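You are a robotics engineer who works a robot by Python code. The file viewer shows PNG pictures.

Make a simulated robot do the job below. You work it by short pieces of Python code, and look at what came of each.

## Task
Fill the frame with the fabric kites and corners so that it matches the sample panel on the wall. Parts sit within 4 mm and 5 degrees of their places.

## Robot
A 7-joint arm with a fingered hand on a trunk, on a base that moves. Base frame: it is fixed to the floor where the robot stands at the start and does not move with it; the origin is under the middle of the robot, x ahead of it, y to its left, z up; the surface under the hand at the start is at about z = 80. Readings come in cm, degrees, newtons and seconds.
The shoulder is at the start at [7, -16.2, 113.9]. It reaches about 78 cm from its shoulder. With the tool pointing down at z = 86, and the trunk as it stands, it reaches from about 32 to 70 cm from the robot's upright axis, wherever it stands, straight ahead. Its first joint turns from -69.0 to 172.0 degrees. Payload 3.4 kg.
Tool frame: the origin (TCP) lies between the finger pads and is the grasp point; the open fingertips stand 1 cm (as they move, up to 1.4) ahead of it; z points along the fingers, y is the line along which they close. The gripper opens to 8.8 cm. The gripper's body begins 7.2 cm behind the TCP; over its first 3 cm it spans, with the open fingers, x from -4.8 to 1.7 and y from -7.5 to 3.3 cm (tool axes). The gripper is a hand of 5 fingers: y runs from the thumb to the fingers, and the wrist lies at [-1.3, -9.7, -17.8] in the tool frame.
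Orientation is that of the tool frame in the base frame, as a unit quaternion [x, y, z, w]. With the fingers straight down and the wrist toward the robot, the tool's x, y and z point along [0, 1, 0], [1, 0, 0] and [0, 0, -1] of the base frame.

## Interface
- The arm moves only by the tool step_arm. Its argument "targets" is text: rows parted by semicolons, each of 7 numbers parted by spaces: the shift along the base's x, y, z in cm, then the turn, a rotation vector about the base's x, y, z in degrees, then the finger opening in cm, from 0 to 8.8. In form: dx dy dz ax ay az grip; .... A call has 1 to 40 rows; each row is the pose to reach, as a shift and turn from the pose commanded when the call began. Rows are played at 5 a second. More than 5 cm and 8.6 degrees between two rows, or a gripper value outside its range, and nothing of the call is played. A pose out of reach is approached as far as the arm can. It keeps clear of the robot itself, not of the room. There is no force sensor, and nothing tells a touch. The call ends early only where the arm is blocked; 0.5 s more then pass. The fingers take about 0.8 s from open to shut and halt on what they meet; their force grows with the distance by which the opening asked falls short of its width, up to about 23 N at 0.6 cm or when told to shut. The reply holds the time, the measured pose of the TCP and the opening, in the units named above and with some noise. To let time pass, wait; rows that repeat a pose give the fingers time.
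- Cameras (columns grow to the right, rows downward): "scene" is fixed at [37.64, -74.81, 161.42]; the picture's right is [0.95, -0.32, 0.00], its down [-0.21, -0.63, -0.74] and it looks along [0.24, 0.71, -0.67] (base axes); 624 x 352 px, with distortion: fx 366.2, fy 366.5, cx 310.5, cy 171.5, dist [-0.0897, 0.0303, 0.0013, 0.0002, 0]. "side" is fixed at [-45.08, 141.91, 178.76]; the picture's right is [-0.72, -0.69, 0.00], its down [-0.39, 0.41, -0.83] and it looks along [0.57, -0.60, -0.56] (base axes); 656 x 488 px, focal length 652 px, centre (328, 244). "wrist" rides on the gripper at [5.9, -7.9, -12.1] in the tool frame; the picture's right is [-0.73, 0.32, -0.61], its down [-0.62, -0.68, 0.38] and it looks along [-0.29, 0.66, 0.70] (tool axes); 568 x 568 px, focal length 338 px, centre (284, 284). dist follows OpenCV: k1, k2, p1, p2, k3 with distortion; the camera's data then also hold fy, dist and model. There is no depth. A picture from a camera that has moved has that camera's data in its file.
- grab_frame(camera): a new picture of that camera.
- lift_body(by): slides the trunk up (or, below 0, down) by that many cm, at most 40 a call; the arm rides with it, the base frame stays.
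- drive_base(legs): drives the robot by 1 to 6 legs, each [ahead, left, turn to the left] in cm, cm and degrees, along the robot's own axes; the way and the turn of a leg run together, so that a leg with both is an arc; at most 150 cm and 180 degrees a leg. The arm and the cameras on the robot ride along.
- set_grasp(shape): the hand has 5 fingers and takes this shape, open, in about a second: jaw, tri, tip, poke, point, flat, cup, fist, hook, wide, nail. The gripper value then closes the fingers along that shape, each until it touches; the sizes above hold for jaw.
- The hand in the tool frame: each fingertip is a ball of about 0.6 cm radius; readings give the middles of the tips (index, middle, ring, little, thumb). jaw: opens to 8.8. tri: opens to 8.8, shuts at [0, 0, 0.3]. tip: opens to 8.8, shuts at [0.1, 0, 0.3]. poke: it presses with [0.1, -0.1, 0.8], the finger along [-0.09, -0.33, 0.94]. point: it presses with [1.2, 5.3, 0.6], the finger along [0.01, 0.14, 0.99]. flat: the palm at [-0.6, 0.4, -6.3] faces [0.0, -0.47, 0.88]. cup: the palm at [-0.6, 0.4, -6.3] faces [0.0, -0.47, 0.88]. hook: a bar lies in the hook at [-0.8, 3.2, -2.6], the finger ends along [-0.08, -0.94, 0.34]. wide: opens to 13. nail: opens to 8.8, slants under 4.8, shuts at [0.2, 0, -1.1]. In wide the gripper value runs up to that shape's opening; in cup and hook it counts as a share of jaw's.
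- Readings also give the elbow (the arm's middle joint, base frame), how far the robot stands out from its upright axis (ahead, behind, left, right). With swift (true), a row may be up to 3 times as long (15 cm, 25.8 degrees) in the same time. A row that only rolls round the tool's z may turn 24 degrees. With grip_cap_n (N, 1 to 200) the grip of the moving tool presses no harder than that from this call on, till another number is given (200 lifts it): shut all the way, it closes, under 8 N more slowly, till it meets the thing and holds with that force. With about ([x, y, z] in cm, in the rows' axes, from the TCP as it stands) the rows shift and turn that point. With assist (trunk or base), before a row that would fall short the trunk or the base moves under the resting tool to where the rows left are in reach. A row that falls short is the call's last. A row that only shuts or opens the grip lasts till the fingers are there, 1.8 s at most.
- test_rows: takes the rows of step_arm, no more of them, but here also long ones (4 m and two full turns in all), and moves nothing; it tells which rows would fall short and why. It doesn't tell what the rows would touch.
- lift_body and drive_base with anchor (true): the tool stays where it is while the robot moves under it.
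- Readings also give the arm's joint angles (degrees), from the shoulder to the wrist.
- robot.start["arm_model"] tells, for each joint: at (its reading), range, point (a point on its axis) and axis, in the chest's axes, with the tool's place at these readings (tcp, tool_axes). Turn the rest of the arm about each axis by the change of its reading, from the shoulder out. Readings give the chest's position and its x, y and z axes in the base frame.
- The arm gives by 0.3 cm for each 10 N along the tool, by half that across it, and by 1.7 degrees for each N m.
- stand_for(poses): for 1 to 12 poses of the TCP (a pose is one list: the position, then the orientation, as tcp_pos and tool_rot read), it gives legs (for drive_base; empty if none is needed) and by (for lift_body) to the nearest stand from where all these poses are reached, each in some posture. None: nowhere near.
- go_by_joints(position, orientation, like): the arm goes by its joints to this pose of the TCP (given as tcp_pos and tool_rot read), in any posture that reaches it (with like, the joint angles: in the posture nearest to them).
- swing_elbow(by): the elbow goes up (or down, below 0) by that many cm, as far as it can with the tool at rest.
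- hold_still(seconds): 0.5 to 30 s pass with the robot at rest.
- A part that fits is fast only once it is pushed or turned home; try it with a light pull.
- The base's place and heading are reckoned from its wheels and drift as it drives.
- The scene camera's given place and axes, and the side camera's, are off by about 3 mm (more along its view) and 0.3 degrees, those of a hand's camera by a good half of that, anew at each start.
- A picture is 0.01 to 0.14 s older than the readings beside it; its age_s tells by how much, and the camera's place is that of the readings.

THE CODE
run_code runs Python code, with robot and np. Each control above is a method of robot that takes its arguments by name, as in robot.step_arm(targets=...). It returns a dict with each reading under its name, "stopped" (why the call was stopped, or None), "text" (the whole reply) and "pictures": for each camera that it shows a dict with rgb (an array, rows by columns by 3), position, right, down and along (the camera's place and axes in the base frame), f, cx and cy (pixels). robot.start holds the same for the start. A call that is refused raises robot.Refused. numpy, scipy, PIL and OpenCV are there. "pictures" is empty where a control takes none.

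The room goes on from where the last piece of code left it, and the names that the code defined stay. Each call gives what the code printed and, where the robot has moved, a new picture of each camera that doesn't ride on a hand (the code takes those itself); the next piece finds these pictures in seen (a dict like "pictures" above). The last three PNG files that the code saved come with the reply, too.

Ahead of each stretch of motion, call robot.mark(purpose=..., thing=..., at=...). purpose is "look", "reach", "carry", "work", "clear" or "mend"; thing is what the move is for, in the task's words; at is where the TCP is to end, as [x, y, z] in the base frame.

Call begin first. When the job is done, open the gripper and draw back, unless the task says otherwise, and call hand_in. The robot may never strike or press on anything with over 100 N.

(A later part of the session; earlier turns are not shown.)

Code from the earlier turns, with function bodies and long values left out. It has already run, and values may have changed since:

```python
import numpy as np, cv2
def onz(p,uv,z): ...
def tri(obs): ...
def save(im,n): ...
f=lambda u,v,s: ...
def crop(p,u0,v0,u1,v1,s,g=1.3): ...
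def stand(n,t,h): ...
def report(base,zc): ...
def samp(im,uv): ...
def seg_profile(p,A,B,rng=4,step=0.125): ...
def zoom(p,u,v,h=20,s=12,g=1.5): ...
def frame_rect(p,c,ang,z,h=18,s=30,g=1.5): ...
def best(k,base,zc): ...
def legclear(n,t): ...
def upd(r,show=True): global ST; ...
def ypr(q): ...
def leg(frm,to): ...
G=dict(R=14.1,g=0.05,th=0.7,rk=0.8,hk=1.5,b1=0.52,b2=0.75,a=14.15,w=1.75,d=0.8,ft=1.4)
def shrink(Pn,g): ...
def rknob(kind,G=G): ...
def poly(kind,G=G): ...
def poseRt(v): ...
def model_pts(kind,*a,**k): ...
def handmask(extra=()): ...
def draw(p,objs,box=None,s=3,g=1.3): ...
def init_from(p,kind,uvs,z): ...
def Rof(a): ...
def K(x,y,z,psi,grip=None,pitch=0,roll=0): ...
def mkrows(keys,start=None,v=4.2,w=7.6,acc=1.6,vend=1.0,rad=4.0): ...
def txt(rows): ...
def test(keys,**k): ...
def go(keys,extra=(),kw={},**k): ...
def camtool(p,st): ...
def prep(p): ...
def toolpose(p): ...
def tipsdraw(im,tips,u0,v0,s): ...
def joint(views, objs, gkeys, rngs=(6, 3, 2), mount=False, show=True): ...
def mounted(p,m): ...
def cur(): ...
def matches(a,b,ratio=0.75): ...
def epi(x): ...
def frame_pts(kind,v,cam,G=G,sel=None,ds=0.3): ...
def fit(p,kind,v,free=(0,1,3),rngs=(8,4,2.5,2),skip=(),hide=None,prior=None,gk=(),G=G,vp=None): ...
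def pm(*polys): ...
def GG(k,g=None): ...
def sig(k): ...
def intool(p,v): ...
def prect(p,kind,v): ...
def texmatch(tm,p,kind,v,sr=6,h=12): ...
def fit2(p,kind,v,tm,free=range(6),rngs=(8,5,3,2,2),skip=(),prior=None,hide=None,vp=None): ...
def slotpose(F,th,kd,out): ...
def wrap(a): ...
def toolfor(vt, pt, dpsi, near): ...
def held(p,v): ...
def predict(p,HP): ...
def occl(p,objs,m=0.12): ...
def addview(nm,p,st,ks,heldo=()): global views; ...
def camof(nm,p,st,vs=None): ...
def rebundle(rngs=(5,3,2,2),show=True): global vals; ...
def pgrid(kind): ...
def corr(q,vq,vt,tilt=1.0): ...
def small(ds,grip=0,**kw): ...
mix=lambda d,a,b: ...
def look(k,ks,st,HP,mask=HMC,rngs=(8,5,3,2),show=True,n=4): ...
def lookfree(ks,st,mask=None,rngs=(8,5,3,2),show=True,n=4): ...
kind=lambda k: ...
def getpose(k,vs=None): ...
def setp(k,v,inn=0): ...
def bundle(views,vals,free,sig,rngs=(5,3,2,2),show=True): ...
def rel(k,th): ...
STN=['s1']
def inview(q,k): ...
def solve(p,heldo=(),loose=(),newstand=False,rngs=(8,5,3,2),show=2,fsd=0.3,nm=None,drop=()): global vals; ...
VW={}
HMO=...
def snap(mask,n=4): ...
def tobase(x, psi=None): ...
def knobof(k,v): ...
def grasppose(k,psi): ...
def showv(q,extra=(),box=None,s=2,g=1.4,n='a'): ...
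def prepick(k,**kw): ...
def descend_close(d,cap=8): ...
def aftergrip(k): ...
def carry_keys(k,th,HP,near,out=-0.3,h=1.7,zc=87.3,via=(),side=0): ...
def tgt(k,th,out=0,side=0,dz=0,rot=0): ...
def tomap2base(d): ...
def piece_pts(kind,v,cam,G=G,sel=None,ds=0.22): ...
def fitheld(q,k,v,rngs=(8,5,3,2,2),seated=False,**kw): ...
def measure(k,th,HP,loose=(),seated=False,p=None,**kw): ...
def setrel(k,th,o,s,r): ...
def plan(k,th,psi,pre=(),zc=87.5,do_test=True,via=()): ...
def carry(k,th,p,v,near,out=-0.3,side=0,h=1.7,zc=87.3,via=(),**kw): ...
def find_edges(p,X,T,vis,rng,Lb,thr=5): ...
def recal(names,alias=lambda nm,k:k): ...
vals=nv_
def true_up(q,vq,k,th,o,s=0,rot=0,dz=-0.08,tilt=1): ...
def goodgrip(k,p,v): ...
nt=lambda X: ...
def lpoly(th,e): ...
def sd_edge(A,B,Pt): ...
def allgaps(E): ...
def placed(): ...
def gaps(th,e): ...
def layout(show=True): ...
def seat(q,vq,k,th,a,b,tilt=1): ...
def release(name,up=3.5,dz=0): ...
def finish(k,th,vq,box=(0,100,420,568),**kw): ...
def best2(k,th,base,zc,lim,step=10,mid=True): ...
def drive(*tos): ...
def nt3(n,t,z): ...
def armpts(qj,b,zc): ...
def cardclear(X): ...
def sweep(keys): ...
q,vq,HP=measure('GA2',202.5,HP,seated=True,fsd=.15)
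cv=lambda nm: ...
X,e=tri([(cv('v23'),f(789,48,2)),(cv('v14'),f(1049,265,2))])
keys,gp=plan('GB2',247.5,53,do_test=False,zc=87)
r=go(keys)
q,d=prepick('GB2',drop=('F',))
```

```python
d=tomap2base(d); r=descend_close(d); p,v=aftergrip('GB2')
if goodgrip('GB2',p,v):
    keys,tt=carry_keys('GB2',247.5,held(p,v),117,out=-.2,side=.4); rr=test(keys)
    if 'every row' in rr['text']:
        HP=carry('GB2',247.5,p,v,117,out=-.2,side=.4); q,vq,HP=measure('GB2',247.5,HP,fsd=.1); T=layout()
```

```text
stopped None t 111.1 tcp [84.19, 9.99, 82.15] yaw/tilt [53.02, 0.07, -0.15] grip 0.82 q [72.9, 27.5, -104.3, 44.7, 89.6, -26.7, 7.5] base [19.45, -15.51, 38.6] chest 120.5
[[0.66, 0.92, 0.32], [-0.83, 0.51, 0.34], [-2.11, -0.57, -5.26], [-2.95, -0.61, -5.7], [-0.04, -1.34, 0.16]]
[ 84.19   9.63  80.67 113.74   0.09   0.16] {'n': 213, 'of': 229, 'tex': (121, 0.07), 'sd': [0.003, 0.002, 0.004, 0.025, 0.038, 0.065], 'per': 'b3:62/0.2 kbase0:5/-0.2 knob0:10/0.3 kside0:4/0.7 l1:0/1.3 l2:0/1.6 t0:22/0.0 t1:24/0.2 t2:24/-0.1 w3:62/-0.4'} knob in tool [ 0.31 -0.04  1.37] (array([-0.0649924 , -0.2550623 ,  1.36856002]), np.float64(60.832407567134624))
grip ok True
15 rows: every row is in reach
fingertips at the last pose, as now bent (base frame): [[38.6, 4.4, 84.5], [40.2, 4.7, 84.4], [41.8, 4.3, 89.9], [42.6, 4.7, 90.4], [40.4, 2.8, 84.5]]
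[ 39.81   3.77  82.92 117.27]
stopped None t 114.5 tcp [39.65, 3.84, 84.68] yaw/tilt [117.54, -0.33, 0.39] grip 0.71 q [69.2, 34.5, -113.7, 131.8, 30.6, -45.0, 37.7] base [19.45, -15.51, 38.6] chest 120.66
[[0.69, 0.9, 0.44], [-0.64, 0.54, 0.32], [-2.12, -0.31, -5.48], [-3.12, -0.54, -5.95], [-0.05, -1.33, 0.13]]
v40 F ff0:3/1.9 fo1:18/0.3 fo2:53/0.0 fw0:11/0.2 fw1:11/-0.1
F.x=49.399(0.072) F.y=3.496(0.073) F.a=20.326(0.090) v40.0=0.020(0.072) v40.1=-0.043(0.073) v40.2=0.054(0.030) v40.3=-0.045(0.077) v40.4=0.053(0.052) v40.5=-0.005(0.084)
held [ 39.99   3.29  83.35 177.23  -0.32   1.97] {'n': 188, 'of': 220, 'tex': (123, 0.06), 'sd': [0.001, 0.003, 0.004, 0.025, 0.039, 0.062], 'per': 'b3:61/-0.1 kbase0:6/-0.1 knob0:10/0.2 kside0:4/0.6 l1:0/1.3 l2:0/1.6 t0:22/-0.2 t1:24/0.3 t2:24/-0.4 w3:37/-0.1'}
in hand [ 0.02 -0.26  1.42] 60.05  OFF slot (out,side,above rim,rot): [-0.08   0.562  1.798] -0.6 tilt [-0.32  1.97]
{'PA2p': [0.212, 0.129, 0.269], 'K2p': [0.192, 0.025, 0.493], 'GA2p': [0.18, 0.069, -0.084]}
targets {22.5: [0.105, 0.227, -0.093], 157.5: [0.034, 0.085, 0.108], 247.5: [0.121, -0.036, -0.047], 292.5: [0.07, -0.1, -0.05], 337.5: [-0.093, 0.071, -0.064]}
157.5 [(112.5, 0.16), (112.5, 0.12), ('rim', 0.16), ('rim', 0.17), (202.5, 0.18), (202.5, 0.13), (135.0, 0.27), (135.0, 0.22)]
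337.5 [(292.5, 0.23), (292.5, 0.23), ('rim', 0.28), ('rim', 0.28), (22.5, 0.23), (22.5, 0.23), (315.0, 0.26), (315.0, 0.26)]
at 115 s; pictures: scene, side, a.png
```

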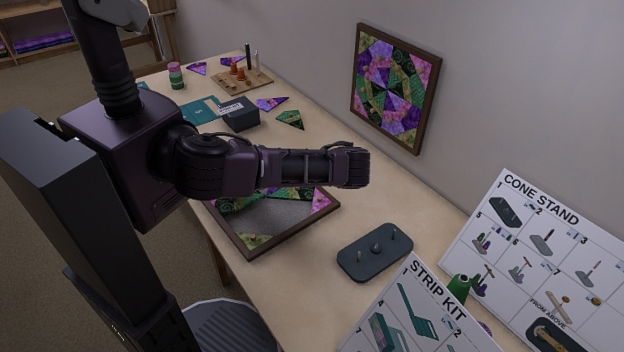

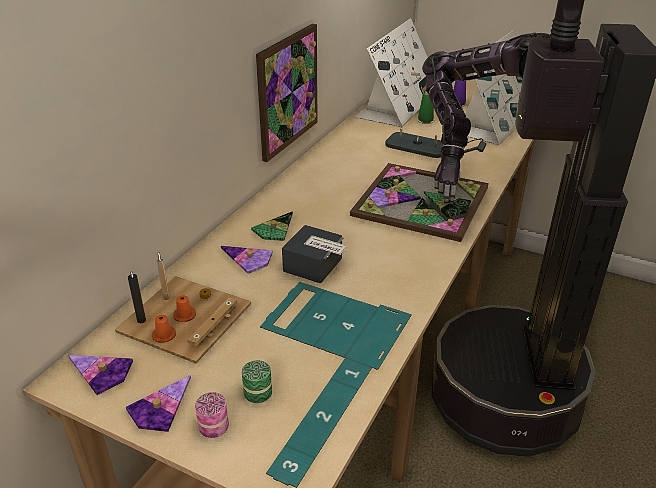

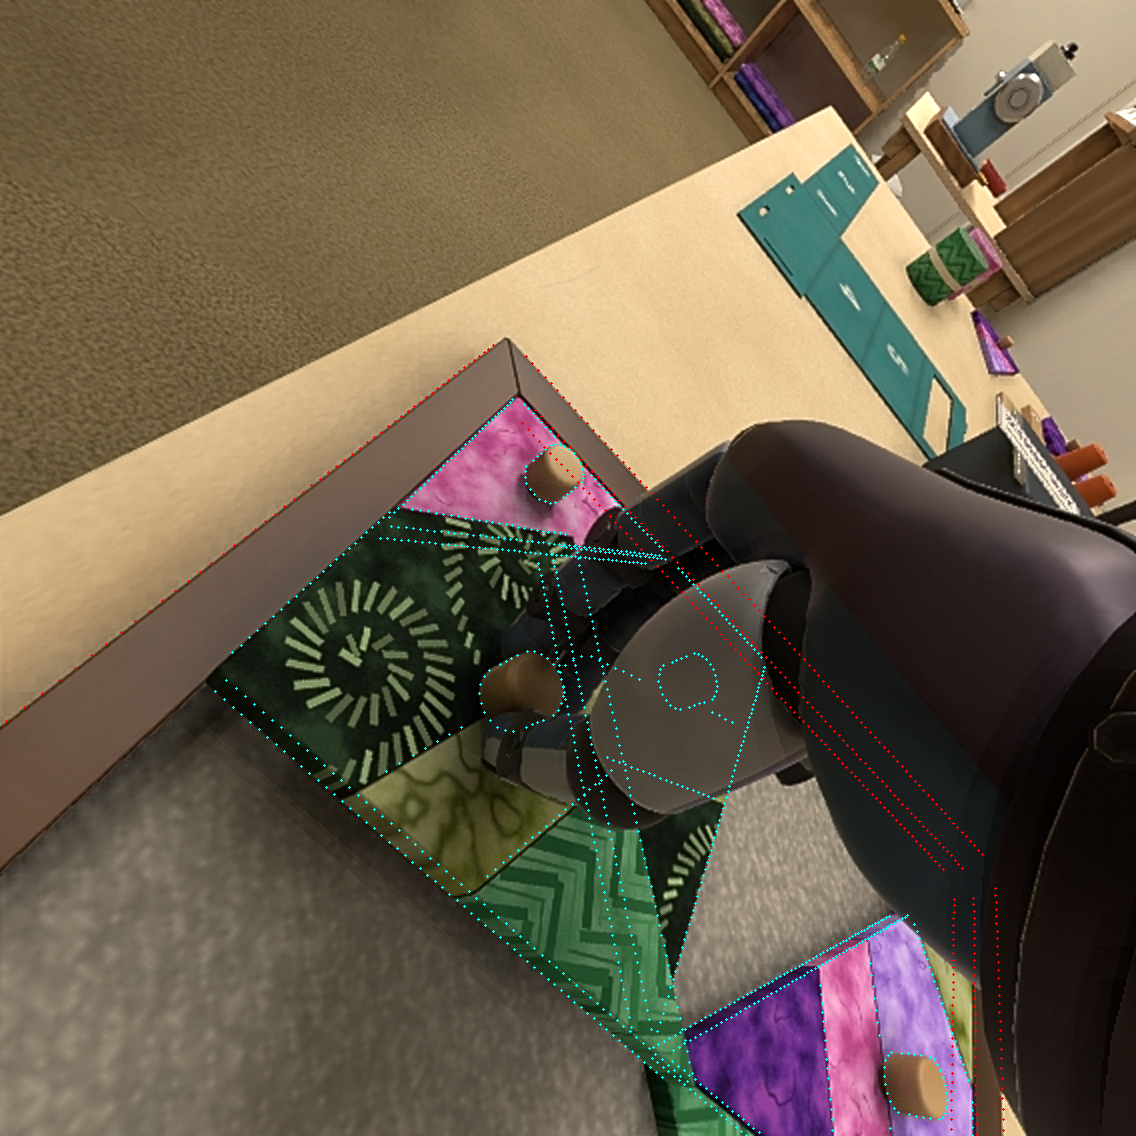

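```python
print(gaps(247.5,[-.3,.4,0]),gaps(247.5,T[247.5]))
r=seat(q,vq,'GB2',247.5,(-.3,.4),T[247.5]); q,vq,HP=measure('GB2',247.5,HP,seated=True,fsd=.15)
```

```text
{202.5: [0.33, 0.35], 'rim': [0.35, 0.35], 225.0: [0.7, 0.65]} {202.5: [0.09, 0.1], 'rim': [0.13, 0.12], 225.0: [0.15, 0.09]}
[ 0.21  0.1  -1.54  1.96 -0.39  0.55] [-0.19  0.55 -1.85  1.96 -0.39  0.55]
stopped None t 116.8 tcp [39.48, 4.42, 83.07] yaw/tilt [118.14, -1.56, -0.86] grip 0.66 q [66.6, 33.6, -114.6, 128.8, 26.0, -42.8, 38.1] base [19.45, -15.51, 38.6] chest 120.58
v41 F fo1:18/0.3 fo2:52/0.0 fw1:7/-0.0
F.x=49.379(0.086) F.y=3.482(0.087) F.a=20.392(0.100) v41.0=0.009(0.084) v41.1=0.006(0.084) v41.2=0.000(0.029) v41.3=0.030(0.080) v41.4=0.112(0.063) v41.5=-0.013(0.091)
held [ 39.8    3.9   81.5  178.38  -0.04  -0.05] {'n': 115, 'of': 158, 'tex': (122, 0.06), 'sd': [0.001, 0.003, 0.004, 0.027, 0.039, 0.064], 'per': 'kbase0:5/-0.2 knob0:10/0.3 kside0:4/-0.6 l1:0/1.3 l2:0/1.6 t0:22/-0.3 t1:3/-2.0 t2:15/-0.4 w3:56/-0.3'}
in hand [-0.   -0.26  1.4 ] 60.66  OFF slot (out,side,above rim,rot): [ 0.114 -0.06  -0.053] 0.49 tilt [-0.04 -0.05]
{'PA2p': [0.196, 0.146, 0.264], 'K2p': [0.217, 0.021, 0.227], 'GA2p': [0.171, 0.046, 0.181]}
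at 117 s; pictures: scene, side, a.png
```

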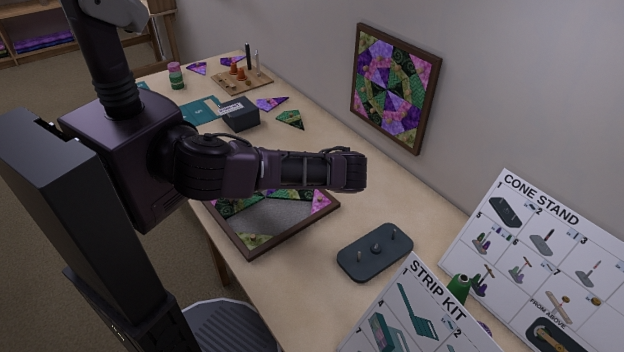

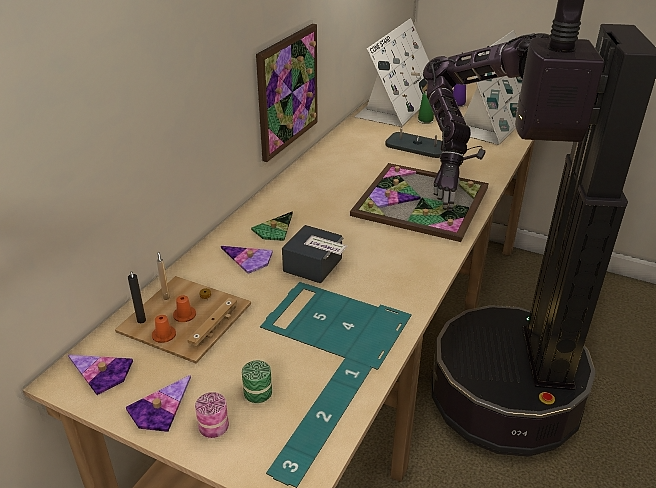

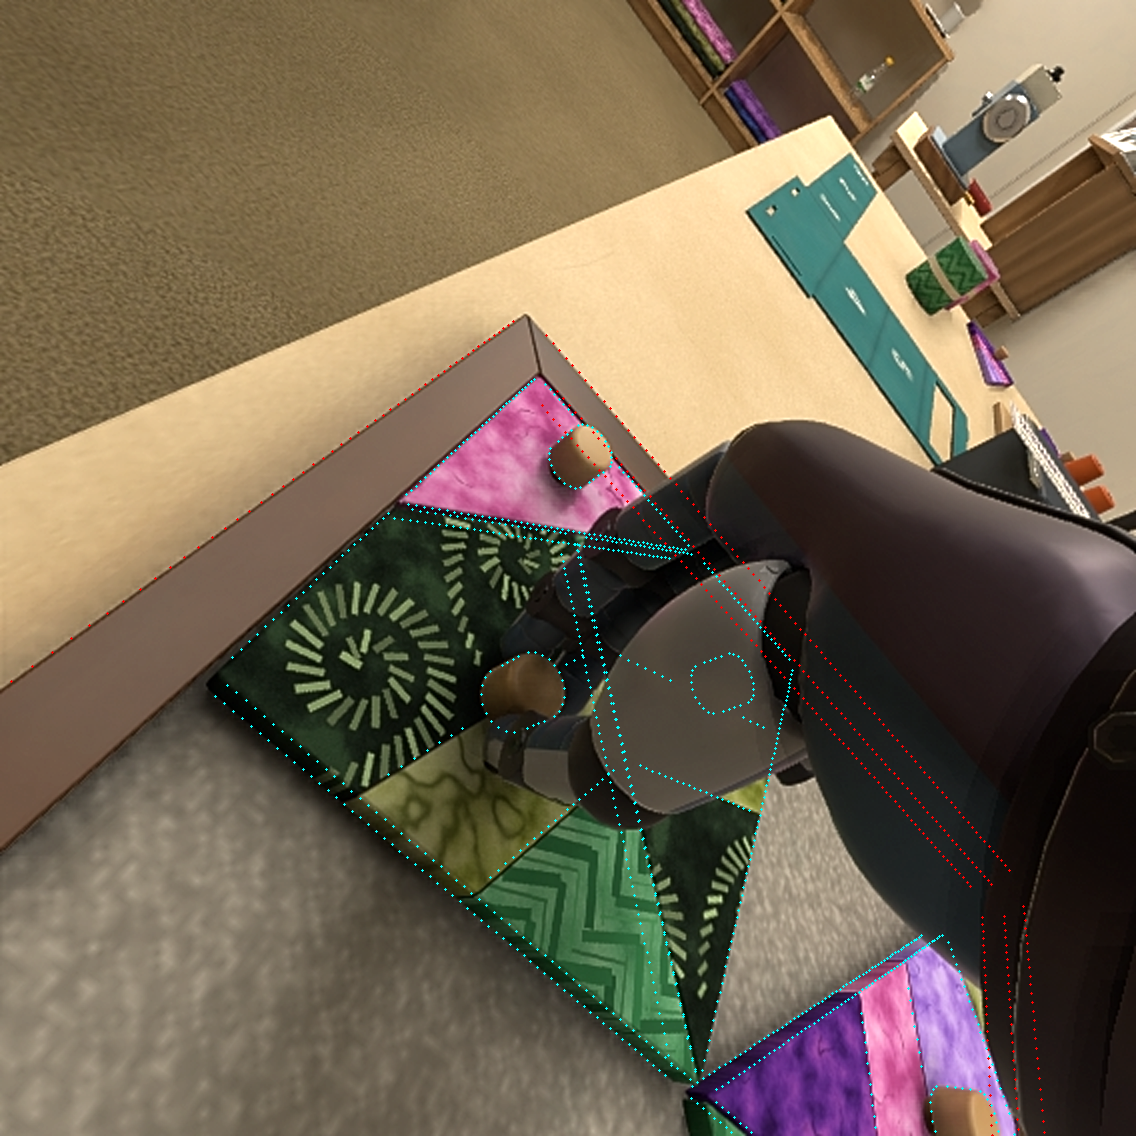

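```python
q=finish('GB2',247.5,vq); T=layout()
R3={}
for n in(2,4,6):
  for t in(4,8,12,16,20,24,28):
    if legclear(n,t)<3.5: continue
    for h in(55,65,75,85,95):
      for zc in(113,117,120.5): R3[(n,t,h,zc)]=(best2('GA1',22.5,stand(n,t,h),zc,(30,110)),best2('PA1',292.5,stand(n,t,h),zc,(-30,100)))
for s,o in sorted(R3.items(),key=lambda x:-min(x[1][0][0],x[1][1][0]))[:12]: print(s,o,round(legclear(*s[:2]),1))
```

```text
stopped None t 118.9 tcp [39.54, 4.29, 86.27] yaw/tilt [118.14, -1.56, -0.86] grip 3.26 q [71.1, 34.5, -113.0, 134.0, 30.6, -45.8, 38.6] base [19.45, -15.51, 38.6] chest 120.58
v42 F fo0:19/0.6 fo1:17/0.3 fo2:51/0.0 fw0:22/-0.0 fw1:12/-0.0
F.x=49.465(0.098) F.y=3.498(0.100) F.a=20.417(0.110) v42.0=-0.010(0.095) v42.1=-0.002(0.095) v42.2=-0.022(0.028) v42.3=0.032(0.070) v42.4=0.031(0.048) v42.5=-0.000(0.097)
before [ 0.114 -0.06   0.491] {'O1p': [0.209, 0.006, 0.719], 'PA2p': [0.189, 0.148, 0.191], 'K2p': [0.22, 0.008, 0.116], 'GB2p': [0.141, -0.063, 0.438]}
free fit [ 39.86   3.91  81.46 178.37   0.01  -0.12] [ 39.86   3.91  81.46 178.36   0.     0.  ]
targets {22.5: [0.099, 0.227, -0.0], 157.5: [0.055, 0.086, 0.176], 292.5: [0.061, -0.118, 0.238], 337.5: [-0.098, 0.064, 0.08]}
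157.5 [(112.5, 0.12), (112.5, 0.12), ('rim', 0.13), ('rim', 0.15), (202.5, 0.13), (202.5, 0.13), (135.0, 0.26), (135.0, 0.2)]
337.5 [(292.5, 0.26), (292.5, 0.22), ('rim', 0.29), ('rim', 0.29), (22.5, 0.24), (22.5, 0.22), (315.0, 0.25), (315.0, 0.27)]
(4, 28, 65, 120.5) ((29, 60), (19, -30)) 5.5
(6, 28, 65, 120.5) ((29, 60), (18, -30)) 3.5
(2, 28, 75, 120.5) ((17, 40), (18, -30)) 7.5
(4, 24, 65, 120.5) ((27, 60), (17, -20)) 5.2
(4, 24, 75, 120.5) ((19, 70), (17, -30)) 5.2
(4, 28, 55, 120.5) ((28, 50), (17, -10)) 5.5
(4, 28, 85, 120.5) ((24, 60), (17, -30)) 5.5
(6, 28, 55, 120.5) ((32, 60), (17, -20)) 3.5
(4, 20, 75, 120.5) ((27, 60), (16, -10)) 5.2
(4, 28, 55, 113) ((36, 60), (16, -30)) 5.5
(6, 28, 85, 120.5) ((30, 60), (16, -30)) 3.5
(2, 24, 75, 120.5) ((15, 50), (17, -20)) 7.2
at 119 s; pictures: scene, side, a.png
```

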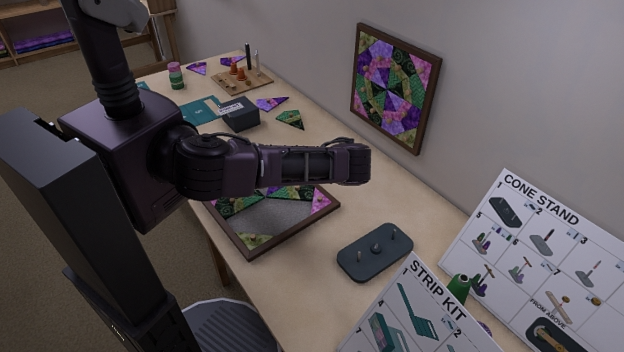

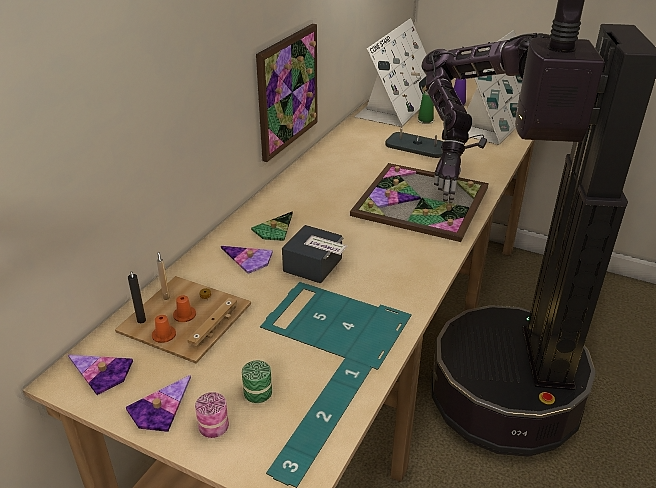

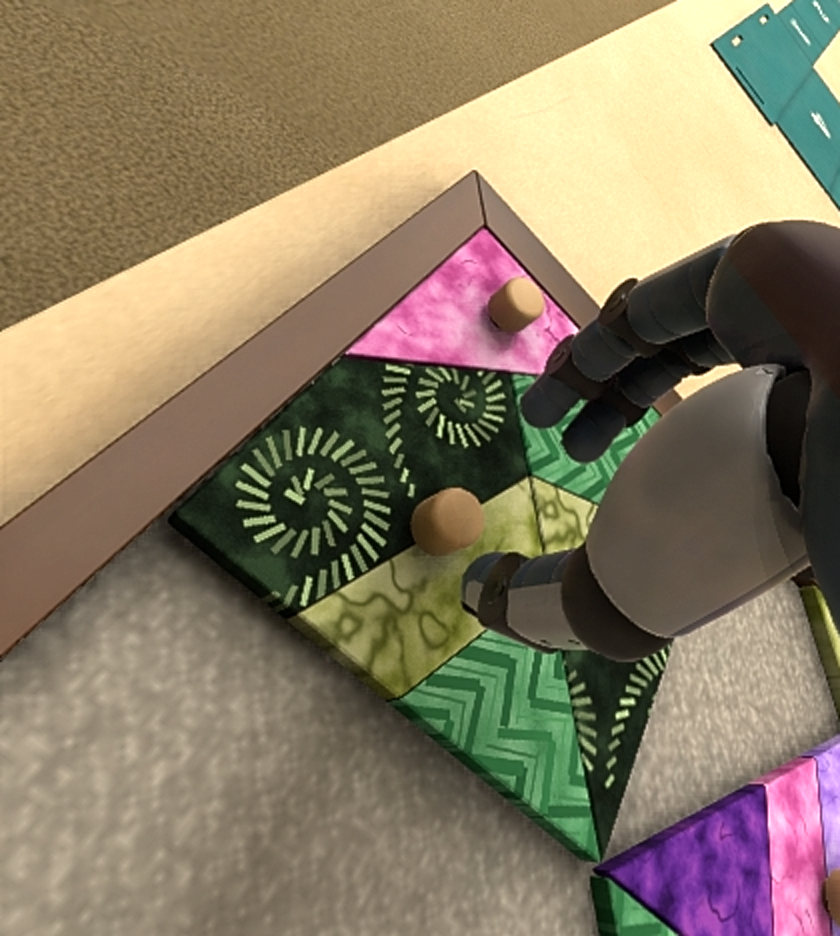

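```python
robot.mark(purpose='reach',thing='green kite',at=[69,44,82])
r=drive(stand(5,-3,47),stand(3.2,25,62))
p=snap(HMO); save(crop(p,0,0,568,568,2),'a')
```

```text
[[-0.6, 19.81, 8.66], [15.78, 23.29, 15.0]]
stopped None t 122.4 tcp [6.35, 50.96, 86.32] yaw/tilt [142.22, -1.54, -0.76] grip 3.25 q [71.1, 34.4, -113.0, 133.9, 30.7, -45.8, 38.6] base [-3.44, 24.29, 62.8] chest 120.51
at 122 s; pictures: scene, side, a.png
```

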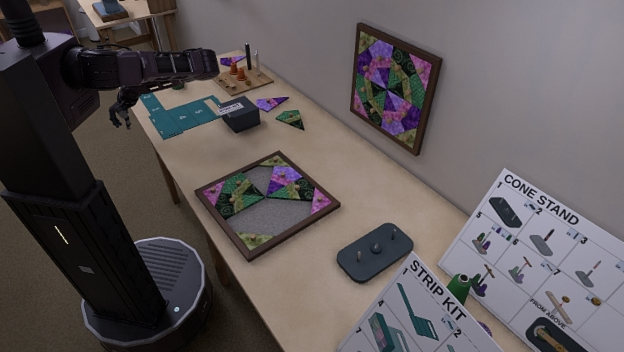

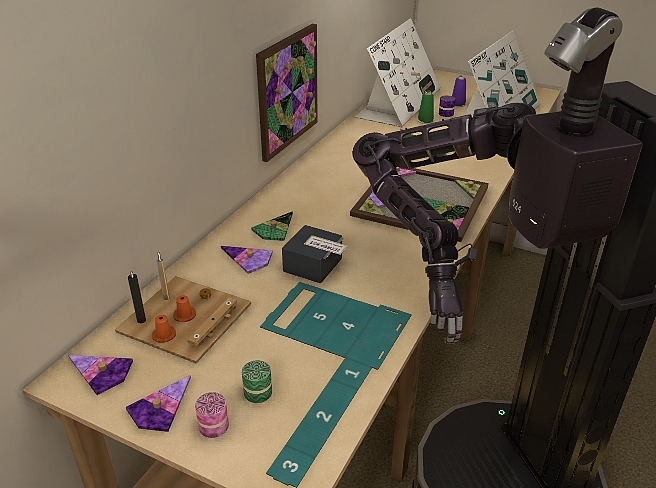

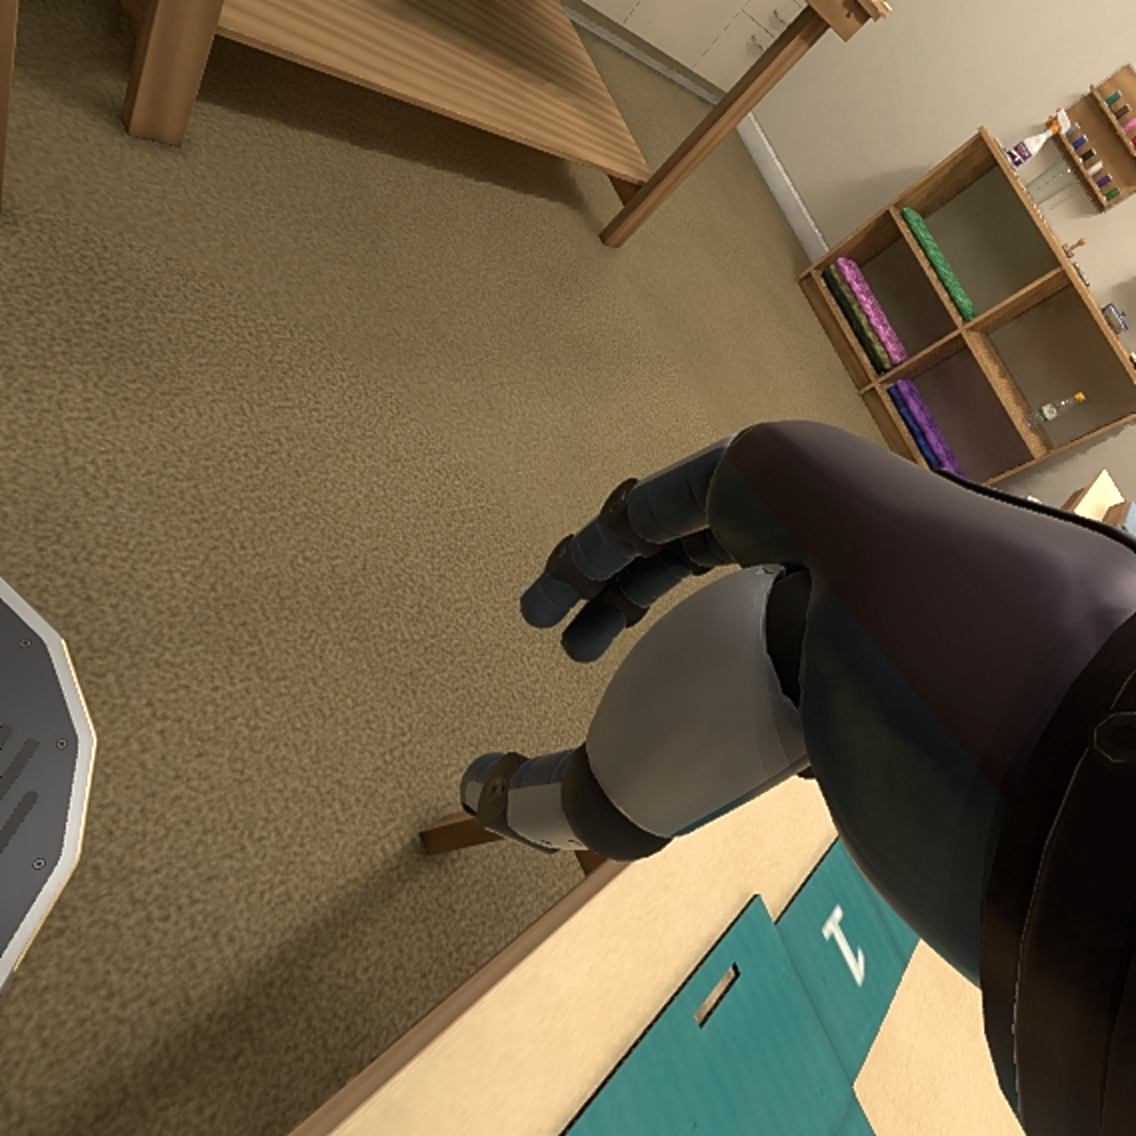

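```python
q=camof('vx',p,STN[0]); print('leg A',nt(onz(q,[f(420,833,2),f(426,853,2)],0)))
def pre_over(k,psi,z=93):
    gp=grasppose(k,psi); c=cur(); u=lambda s,zz:K(c[0]+s*(gp[0]-c[0]),c[1]+s*(gp[1]-c[1]),zz,c[3]+s*(psi-c[3]),3.6)
    return [u(.35,z),u(.93,z)]
for ps in(55,65,75,85): keys,gp=plan('GA1',22.5,ps,pre=pre_over('GA1',ps),do_test=False)
for ps in(55,65,75):
    keys,gp=plan('GA1',22.5,ps,pre=pre_over('GA1',ps),do_test=False); s=tobase(knobof('GA1',slotpose(getpose('F'),22.5,'k',0)))
    rows=mkrows(keys+[K(*gp),K(*gp[:2],88,ps),K(s[0],s[1],88,ps-152),K(s[0],s[1],82.8,ps-152)],v=8,w=16,acc=4)
    c=cur(); 
    for i in range(1,len(rows)):
        if rows[i,5]-rows[i-1,5]>180: rows[i:,3:6]=rows[i:,3:6]*(1-360/np.linalg.norm(rows[i:,3:6],axis=1,keepdims=True))
    print(len(rows),robot.test_rows(targets=txt(rows))['text'][:330])
```

```text
leg A [[33.  88.1]
 [36.  87.9]]
GA1 psi 55 -> -97 margins 35 28
GA1 psi 65 -> -87 margins 17 29
GA1 psi 75 -> -77 margins -99 29
GA1 psi 85 -> -67 margins -99 29
GA1 psi 55 -> -97 margins 35 28
22 every row is in reach
fingertips at the last pose, as now bent (base frame): [[56.6, -5.8, 82.5], [55.2, -5.6, 82.6], [54.2, -2.6, 87.6], [53.2, -2.4, 88.1], [56.4, -1.2, 82.6]]
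GA1 psi 65 -> -87 margins 17 29
22 every row is in reach
fingertips at the last pose, as now bent (base frame): [[57.0, -5.7, 82.5], [55.6, -5.8, 82.6], [54.0, -2.9, 87.6], [53.0, -2.9, 88.1], [56.0, -1.1, 82.6]]
GA1 psi 75 -> -77 margins -99 29
22 would fall short: row 10 (row 10: the arm is stretched; short by 0.9 cm and 0.0 degrees; another posture of the arm reaches the last pose; with assist the robot looks for a place from which the rows are in reach)
fingertips at the last pose, as now bent (base frame): [[57.4, -5.5, 82.5], [56.0, -5.8, 82.6], [54.0, -3.3, 87.6], [
at 122 s; pictures: scene, side
```

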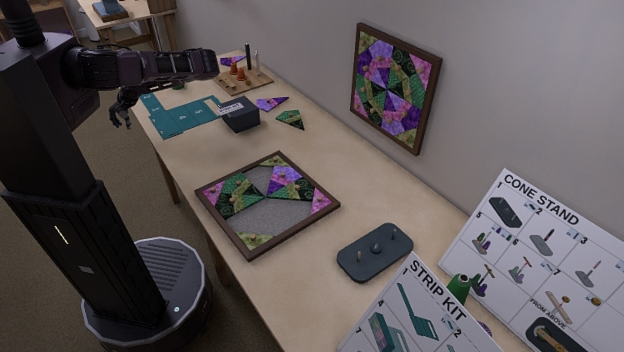

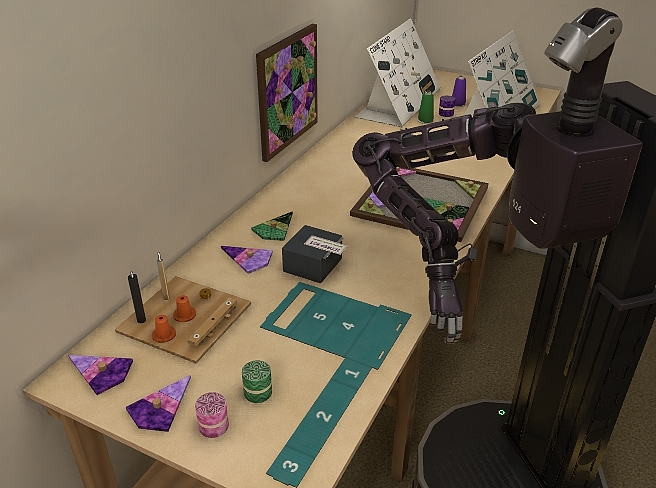

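```python
keys,gp=plan('GA1',22.5,55,pre=pre_over('GA1',55),do_test=False); keys[-1][2]+=.5
robot.mark(purpose='reach',thing='green kite',at=gp[:3].round(1).tolist()); r=go(keys)
def relocate(p,k,span=2.4):
    # coarse search of the odometry error by the edges of one known thing
    st=STN[0]; best=None; prep(p); v=getpose(k); x0,y0=vals[st+'.x'],vals[st+'.y']
    for dx in np.arange(-span,span+.01,.3):
        for dy in np.arange(-span,span+.01,.3):
            vs=dict(vals); vs[st+'.x']=x0+dx; vs[st+'.y']=y0+dy; q=camof('vx',p,st,vs)
            X,T_,sel,Lb,vis=model_pts(kind(k),v,q['position'],G); ok,e,n,w=find_edges(q,X,T_,vis,4,Lb,thr=12); sc=(w*ok).sum()
            if best is None or sc>best[0]: best=(sc,dx,dy)
    print('odometry',np.round(best,2)); vals[st+'.x']=x0+best[1]; vals[st+'.y']=y0+best[2]
p=snap(HMO); relocate(p,'GA1'); q=solve(p,newstand=True,drop=('F',),rngs=(10,8,5,3,2))
q,d=prepick('GA1',drop=('F',))
```

```text
GA1 psi 55 -> -97 margins 35 28
stopped None t 127.4 tcp [69.15, 44.55, 86.7] yaw/tilt [55.09, 0.11, -0.03] grip 3.45 q [72.2, 67.1, -104.1, 48.0, 124.8, -28.1, -28.3] base [-3.45, 24.3, 62.8] chest 121.02
odometry [232.55  -0.    -0.9 ]
v43.0=-0.002(0.100) v43.1=0.002(0.100) v43.2=0.050(0.022) v43.3=0.024(0.055) v43.4=0.018(0.071) v43.5=-0.005(0.100) s3.x=-0.296(0.177) s3.y=-0.694(0.144) s3.a=-1.046(0.194)
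v44.0=-0.002(0.066) v44.1=0.002(0.064) v44.2=0.049(0.022) v44.3=0.023(0.055) v44.4=0.014(0.070) v44.5=-0.002(0.091)
GA1 [ 69.15  43.77  80.69 104.88   0.     0.  ] [ 69.15  43.77  80.69 104.88   0.     0.  ] {'n': 241, 'of': 263, 'rms': 0.2, 'sd': [0.005, 0.004, 0.011, 0.034], 'per': 'b3:62/0.2 kbase0:10/0.1 knob0:12/0.2 kside0:8/-0.1 l1:0/1.2 l2:1/1.1 t0:42/0.0 t1:24/0.0 t2:24/-0.1 w3:58/-0.2'}
move [-0.07  1.09 -4.72  0.15  0.02 -0.  ]
at 127 s; pictures: scene, side, a.png
```

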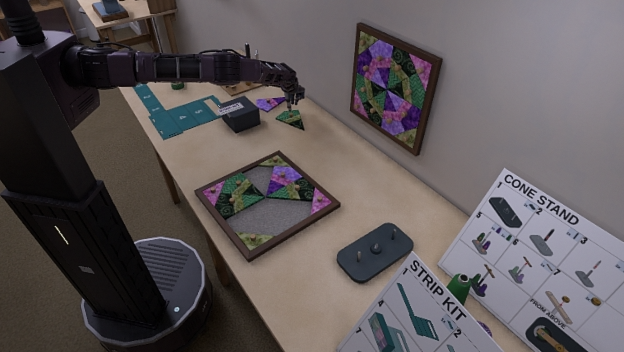

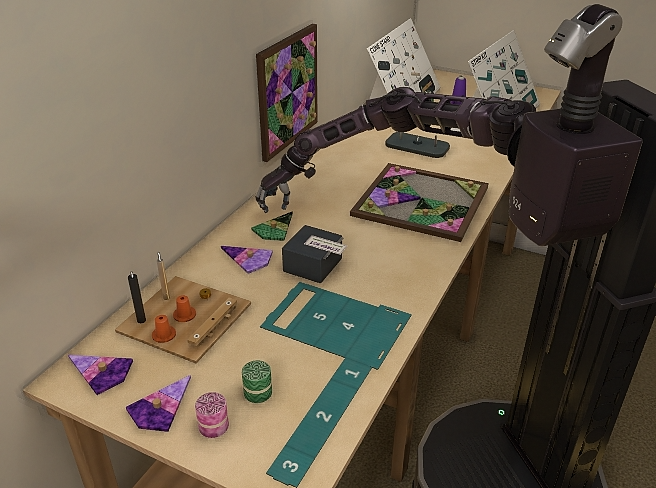

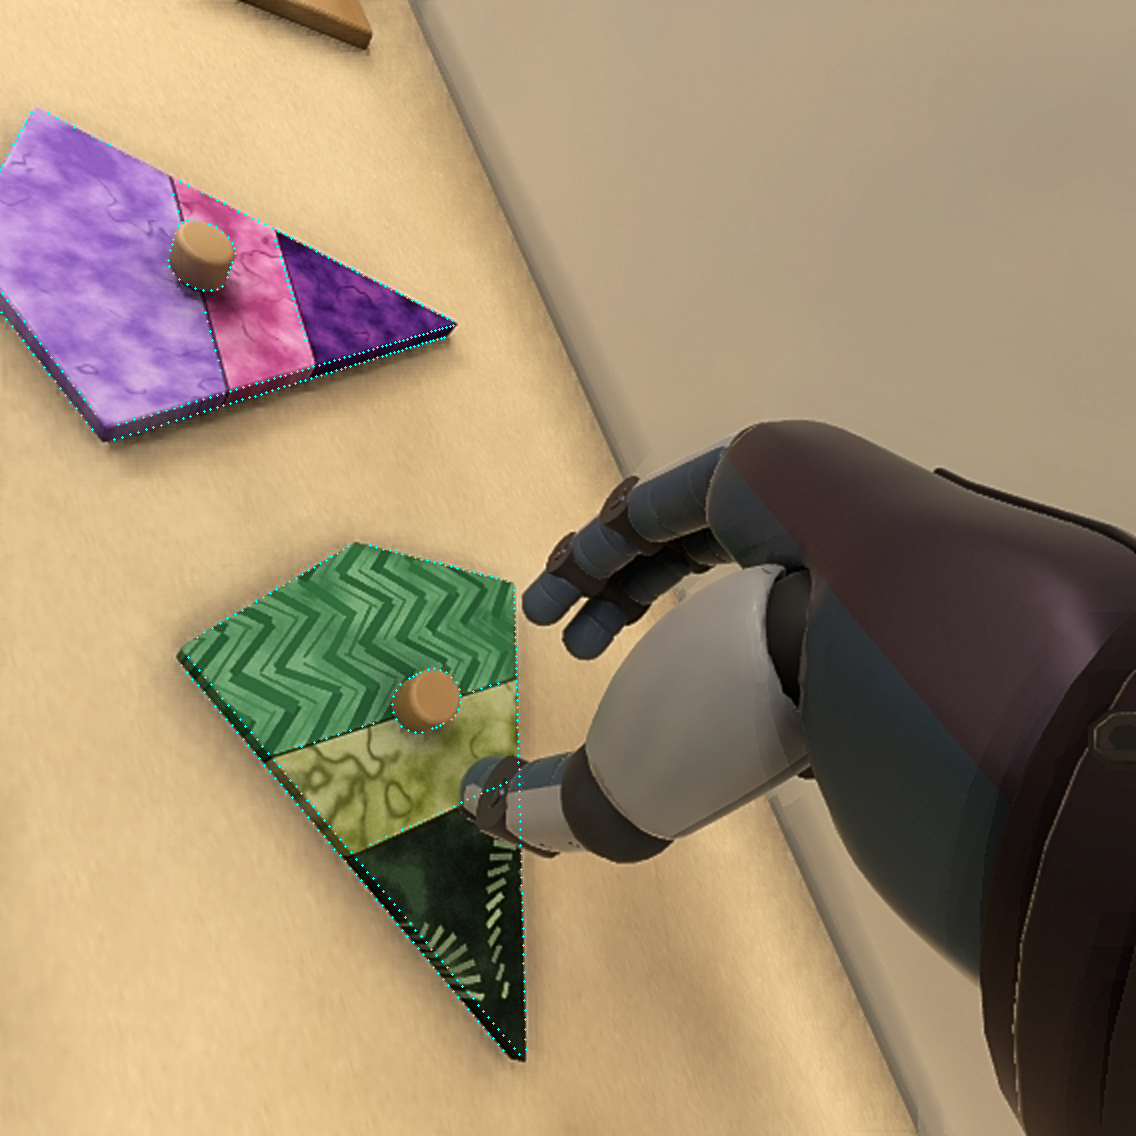

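```python
d=tomap2base(d); r=descend_close(d); p,v=aftergrip('GA1')
if goodgrip('GA1',p,v):
    keys,tt=carry_keys('GA1',22.5,held(p,v),-97,out=-.2,side=-.3,h=2.0); rr=test(keys)
    if 'every row' in rr['text']:
        HP=carry('GA1',22.5,p,v,-97,out=-.2,side=-.3,h=2.0); q,vq,HP=measure('GA1',22.5,HP,fsd=.06,newstand=True,rngs=(14,10,8,5,3,2)); T=layout()
```

```text
stopped None t 129.9 tcp [68.85, 45.5, 82.01] yaw/tilt [55.09, 0.11, -0.03] grip 0.95 q [60.8, 58.5, -94.6, 34.1, 133.3, -28.4, -40.2] base [-3.45, 24.3, 62.8] chest 121.02
[[0.76, 0.96, 0.38], [-0.79, 0.71, 0.33], [-2.16, -0.58, -4.86], [-3.04, -0.69, -5.32], [0.0, -1.38, 0.21]]
[ 68.76  45.11  80.72 106.17  -0.09  -0.06] {'n': 205, 'of': 218, 'tex': (118, 0.07), 'sd': [0.003, 0.002, 0.004, 0.03, 0.04, 0.078], 'per': 'b3:61/0.2 kbase0:5/-0.1 knob0:9/0.3 kside0:4/-0.5 l1:0/1.4 l2:6/-0.3 t0:25/0.1 t1:18/0.1 t2:24/-0.2 w3:53/-0.4'} knob in tool [ 0.21 -0.06  1.21] (array([-0.12514364, -0.33774489,  1.21142916]), np.float64(51.02816103533587))
grip ok True
24 rows: every row is in reach
fingertips at the last pose, as now bent (base frame): [[56.9, -3.7, 84.3], [55.3, -3.3, 84.4], [54.2, -1.9, 89.5], [53.3, -1.6, 90.0], [56.4, -1.3, 84.5]]
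[ 56.17  -2.87  82.76 -97.06]
stopped None t 135.8 tcp [56.14, -2.78, 84.67] yaw/tilt [-97.0, 0.0, 0.0] grip 0.85 q [83.0, 103.8, -137.8, 72.6, 77.6, -63.5, 140.2] base [-3.45, 24.3, 62.8] chest 123.35
[[0.69, 0.93, 0.39], [-0.79, 0.71, 0.33], [-2.1, -0.44, -5.49], [-3.1, -0.36, -5.94], [-0.03, -1.35, 0.18]]
v45 F ff2:24/0.1 fo2:17/-0.1 fo3:45/0.2 fw2:21/0.0 fw3:26/-0.4
F.x=49.465(0.060) F.y=3.498(0.060) F.a=20.417(0.090) v45.0=-0.000(0.100) v45.1=0.000(0.100) v45.2=-0.028(0.024) v45.3=-0.072(0.083) v45.4=-0.022(0.051) v45.5=-0.000(0.100) s3.x=-0.327(0.123) s3.y=-0.665(0.133) s3.a=-1.054(0.165)
held [ 55.58  -3.34  83.51 -45.83   1.07   1.06] {'n': 205, 'of': 218, 'tex': (116, 0.09), 'sd': [0.002, 0.003, 0.004, 0.03, 0.04, 0.074], 'per': 'b3:61/0.0 kbase0:5/-0.1 knob0:10/0.2 kside0:4/0.3 l1:0/1.5 l2:6/-0.3 t0:25/0.1 t1:19/-0.1 t2:24/-0.4 w3:51/-0.4'}
in hand [-0.17 -0.25  1.21] 52.2  OFF slot (out,side,above rim,rot): [-0.303 -0.182  1.958] 1.25 tilt [1.07 1.06]
{'K1p': [0.286, 0.035, 0.115], 'GB1p': [0.068, 0.22, 0.332]}
targets {22.5: [0.117, 0.214, 0.063], 157.5: [0.055, 0.086, 0.176], 292.5: [0.061, -0.119, 0.252], 337.5: [-0.098, 0.061, 0.112]}
157.5 [(112.5, 0.12), (112.5, 0.12), ('rim', 0.13), ('rim', 0.15), (202.5, 0.13), (202.5, 0.13), (135.0, 0.26), (135.0, 0.2)]
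337.5 [(292.5, 0.25), (292.5, 0.22), ('rim', 0.29), ('rim', 0.3), (22.5, 0.24), (22.5, 0.22), (315.0, 0.24), (315.0, 0.27)]
at 136 s; pictures: scene, side, a.png
```

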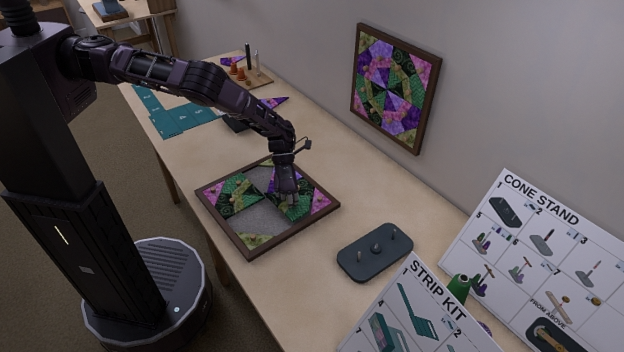

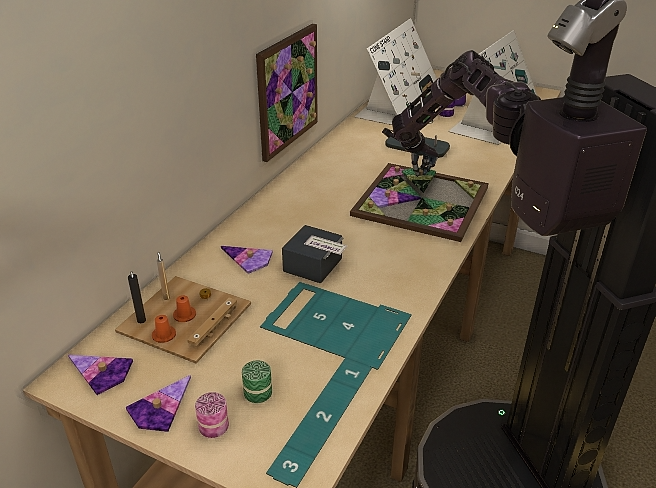

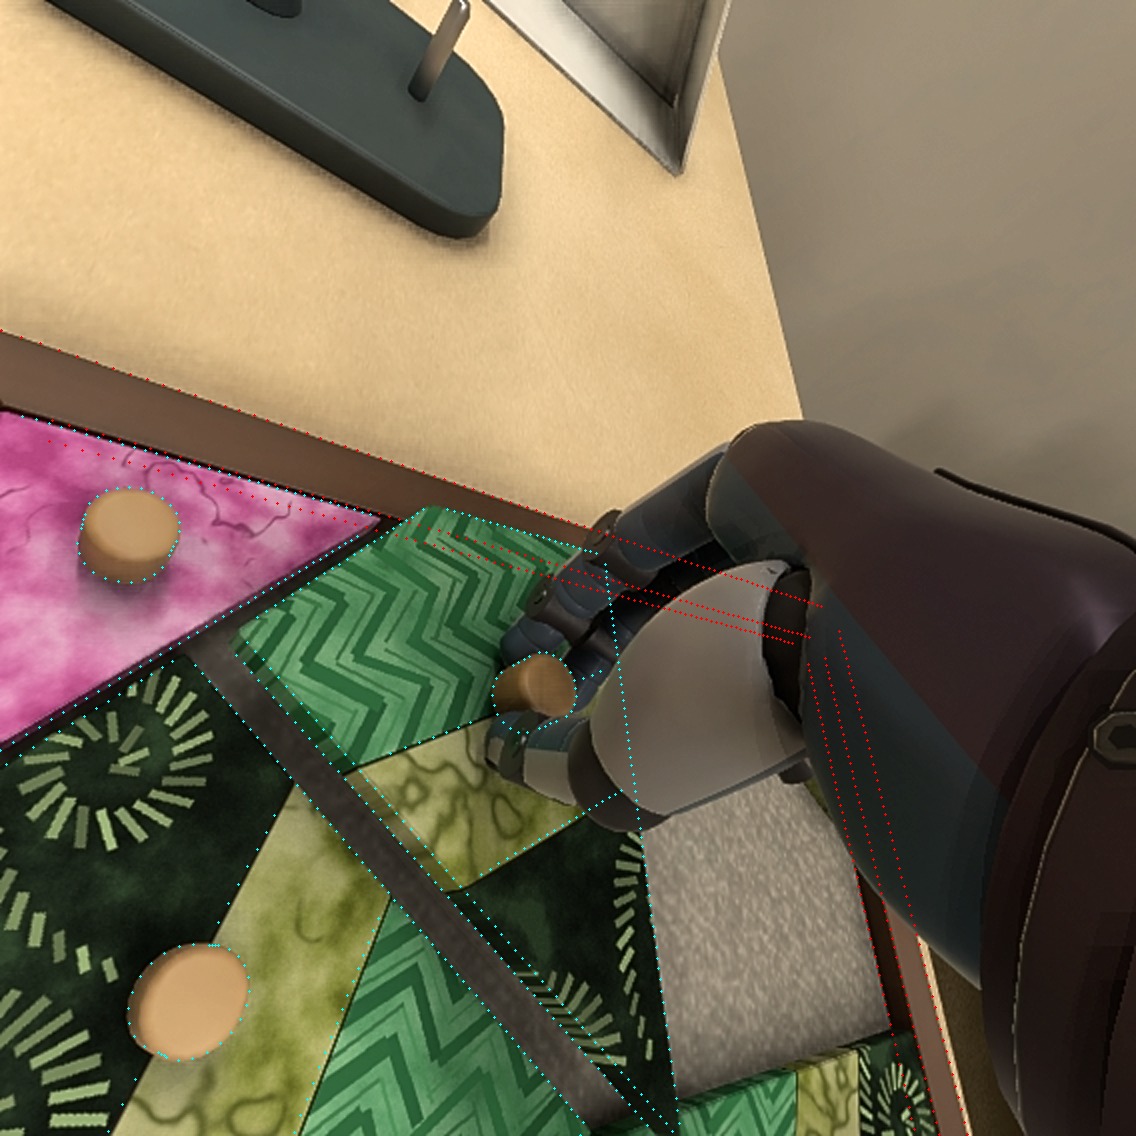

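```python
print(gaps(22.5,[-.12,-.1,0]),gaps(22.5,[.1,.16,.1]))
r=seat(q,vq,'GA1',22.5,(-.12,-.1),(.1,.16,.1)); q,vq,HP=measure('GA1',22.5,HP,seated=True,fsd=.15)
```

```text
{'rim': [0.3, 0.3], 67.5: [0.31, 0.39], 45.0: [0.53, 0.52]} {'rim': [0.19, 0.2], 67.5: [0.16, 0.22], 45.0: [0.22, 0.22]}
[ 0.18 -0.05 -1.7  -1.51  0.   -1.14] [ 0.52 -0.02 -2.01 -1.51  0.   -1.14]
stopped None t 137.4 tcp [56.68, -2.74, 82.75] yaw/tilt [-98.15, -1.7, 0.35] grip 0.85 q [79.9, 95.3, -147.2, 66.8, 87.7, -55.8, 142.0] base [-3.45, 24.3, 62.8] chest 123.35
v46 F ff2:14/-0.0 fo3:44/0.2 fw2:2/0.1 fw3:25/-0.3
F.x=49.404(0.086) F.y=3.474(0.088) F.a=20.319(0.121) v46.0=0.027(0.084) v46.1=0.011(0.084) v46.2=-0.048(0.022) v46.3=-0.019(0.085) v46.4=0.024(0.052) v46.5=0.017(0.092)
held [ 55.95  -3.45  81.53 -47.08  -0.08  -0.06] {'n': 140, 'of': 160, 'tex': (117, 0.09), 'sd': [0.002, 0.003, 0.004, 0.031, 0.04, 0.074], 'per': 'kbase0:5/-0.1 knob0:10/0.3 kside0:4/-0.3 l1:0/1.5 l2:5/-0.3 t0:25/0.1 t1:18/-0.2 t2:24/-0.3 w3:49/-0.2'}
in hand [-0.18 -0.26  1.19] 52.21  OFF slot (out,side,above rim,rot): [ 0.051  0.1   -0.015] 0.1 tilt [-0.08 -0.06]
{'K1p': [0.288, 0.031, 0.037], 'GB1p': [0.062, 0.224, 0.336]}
at 137 s; pictures: scene, side, a.png
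```

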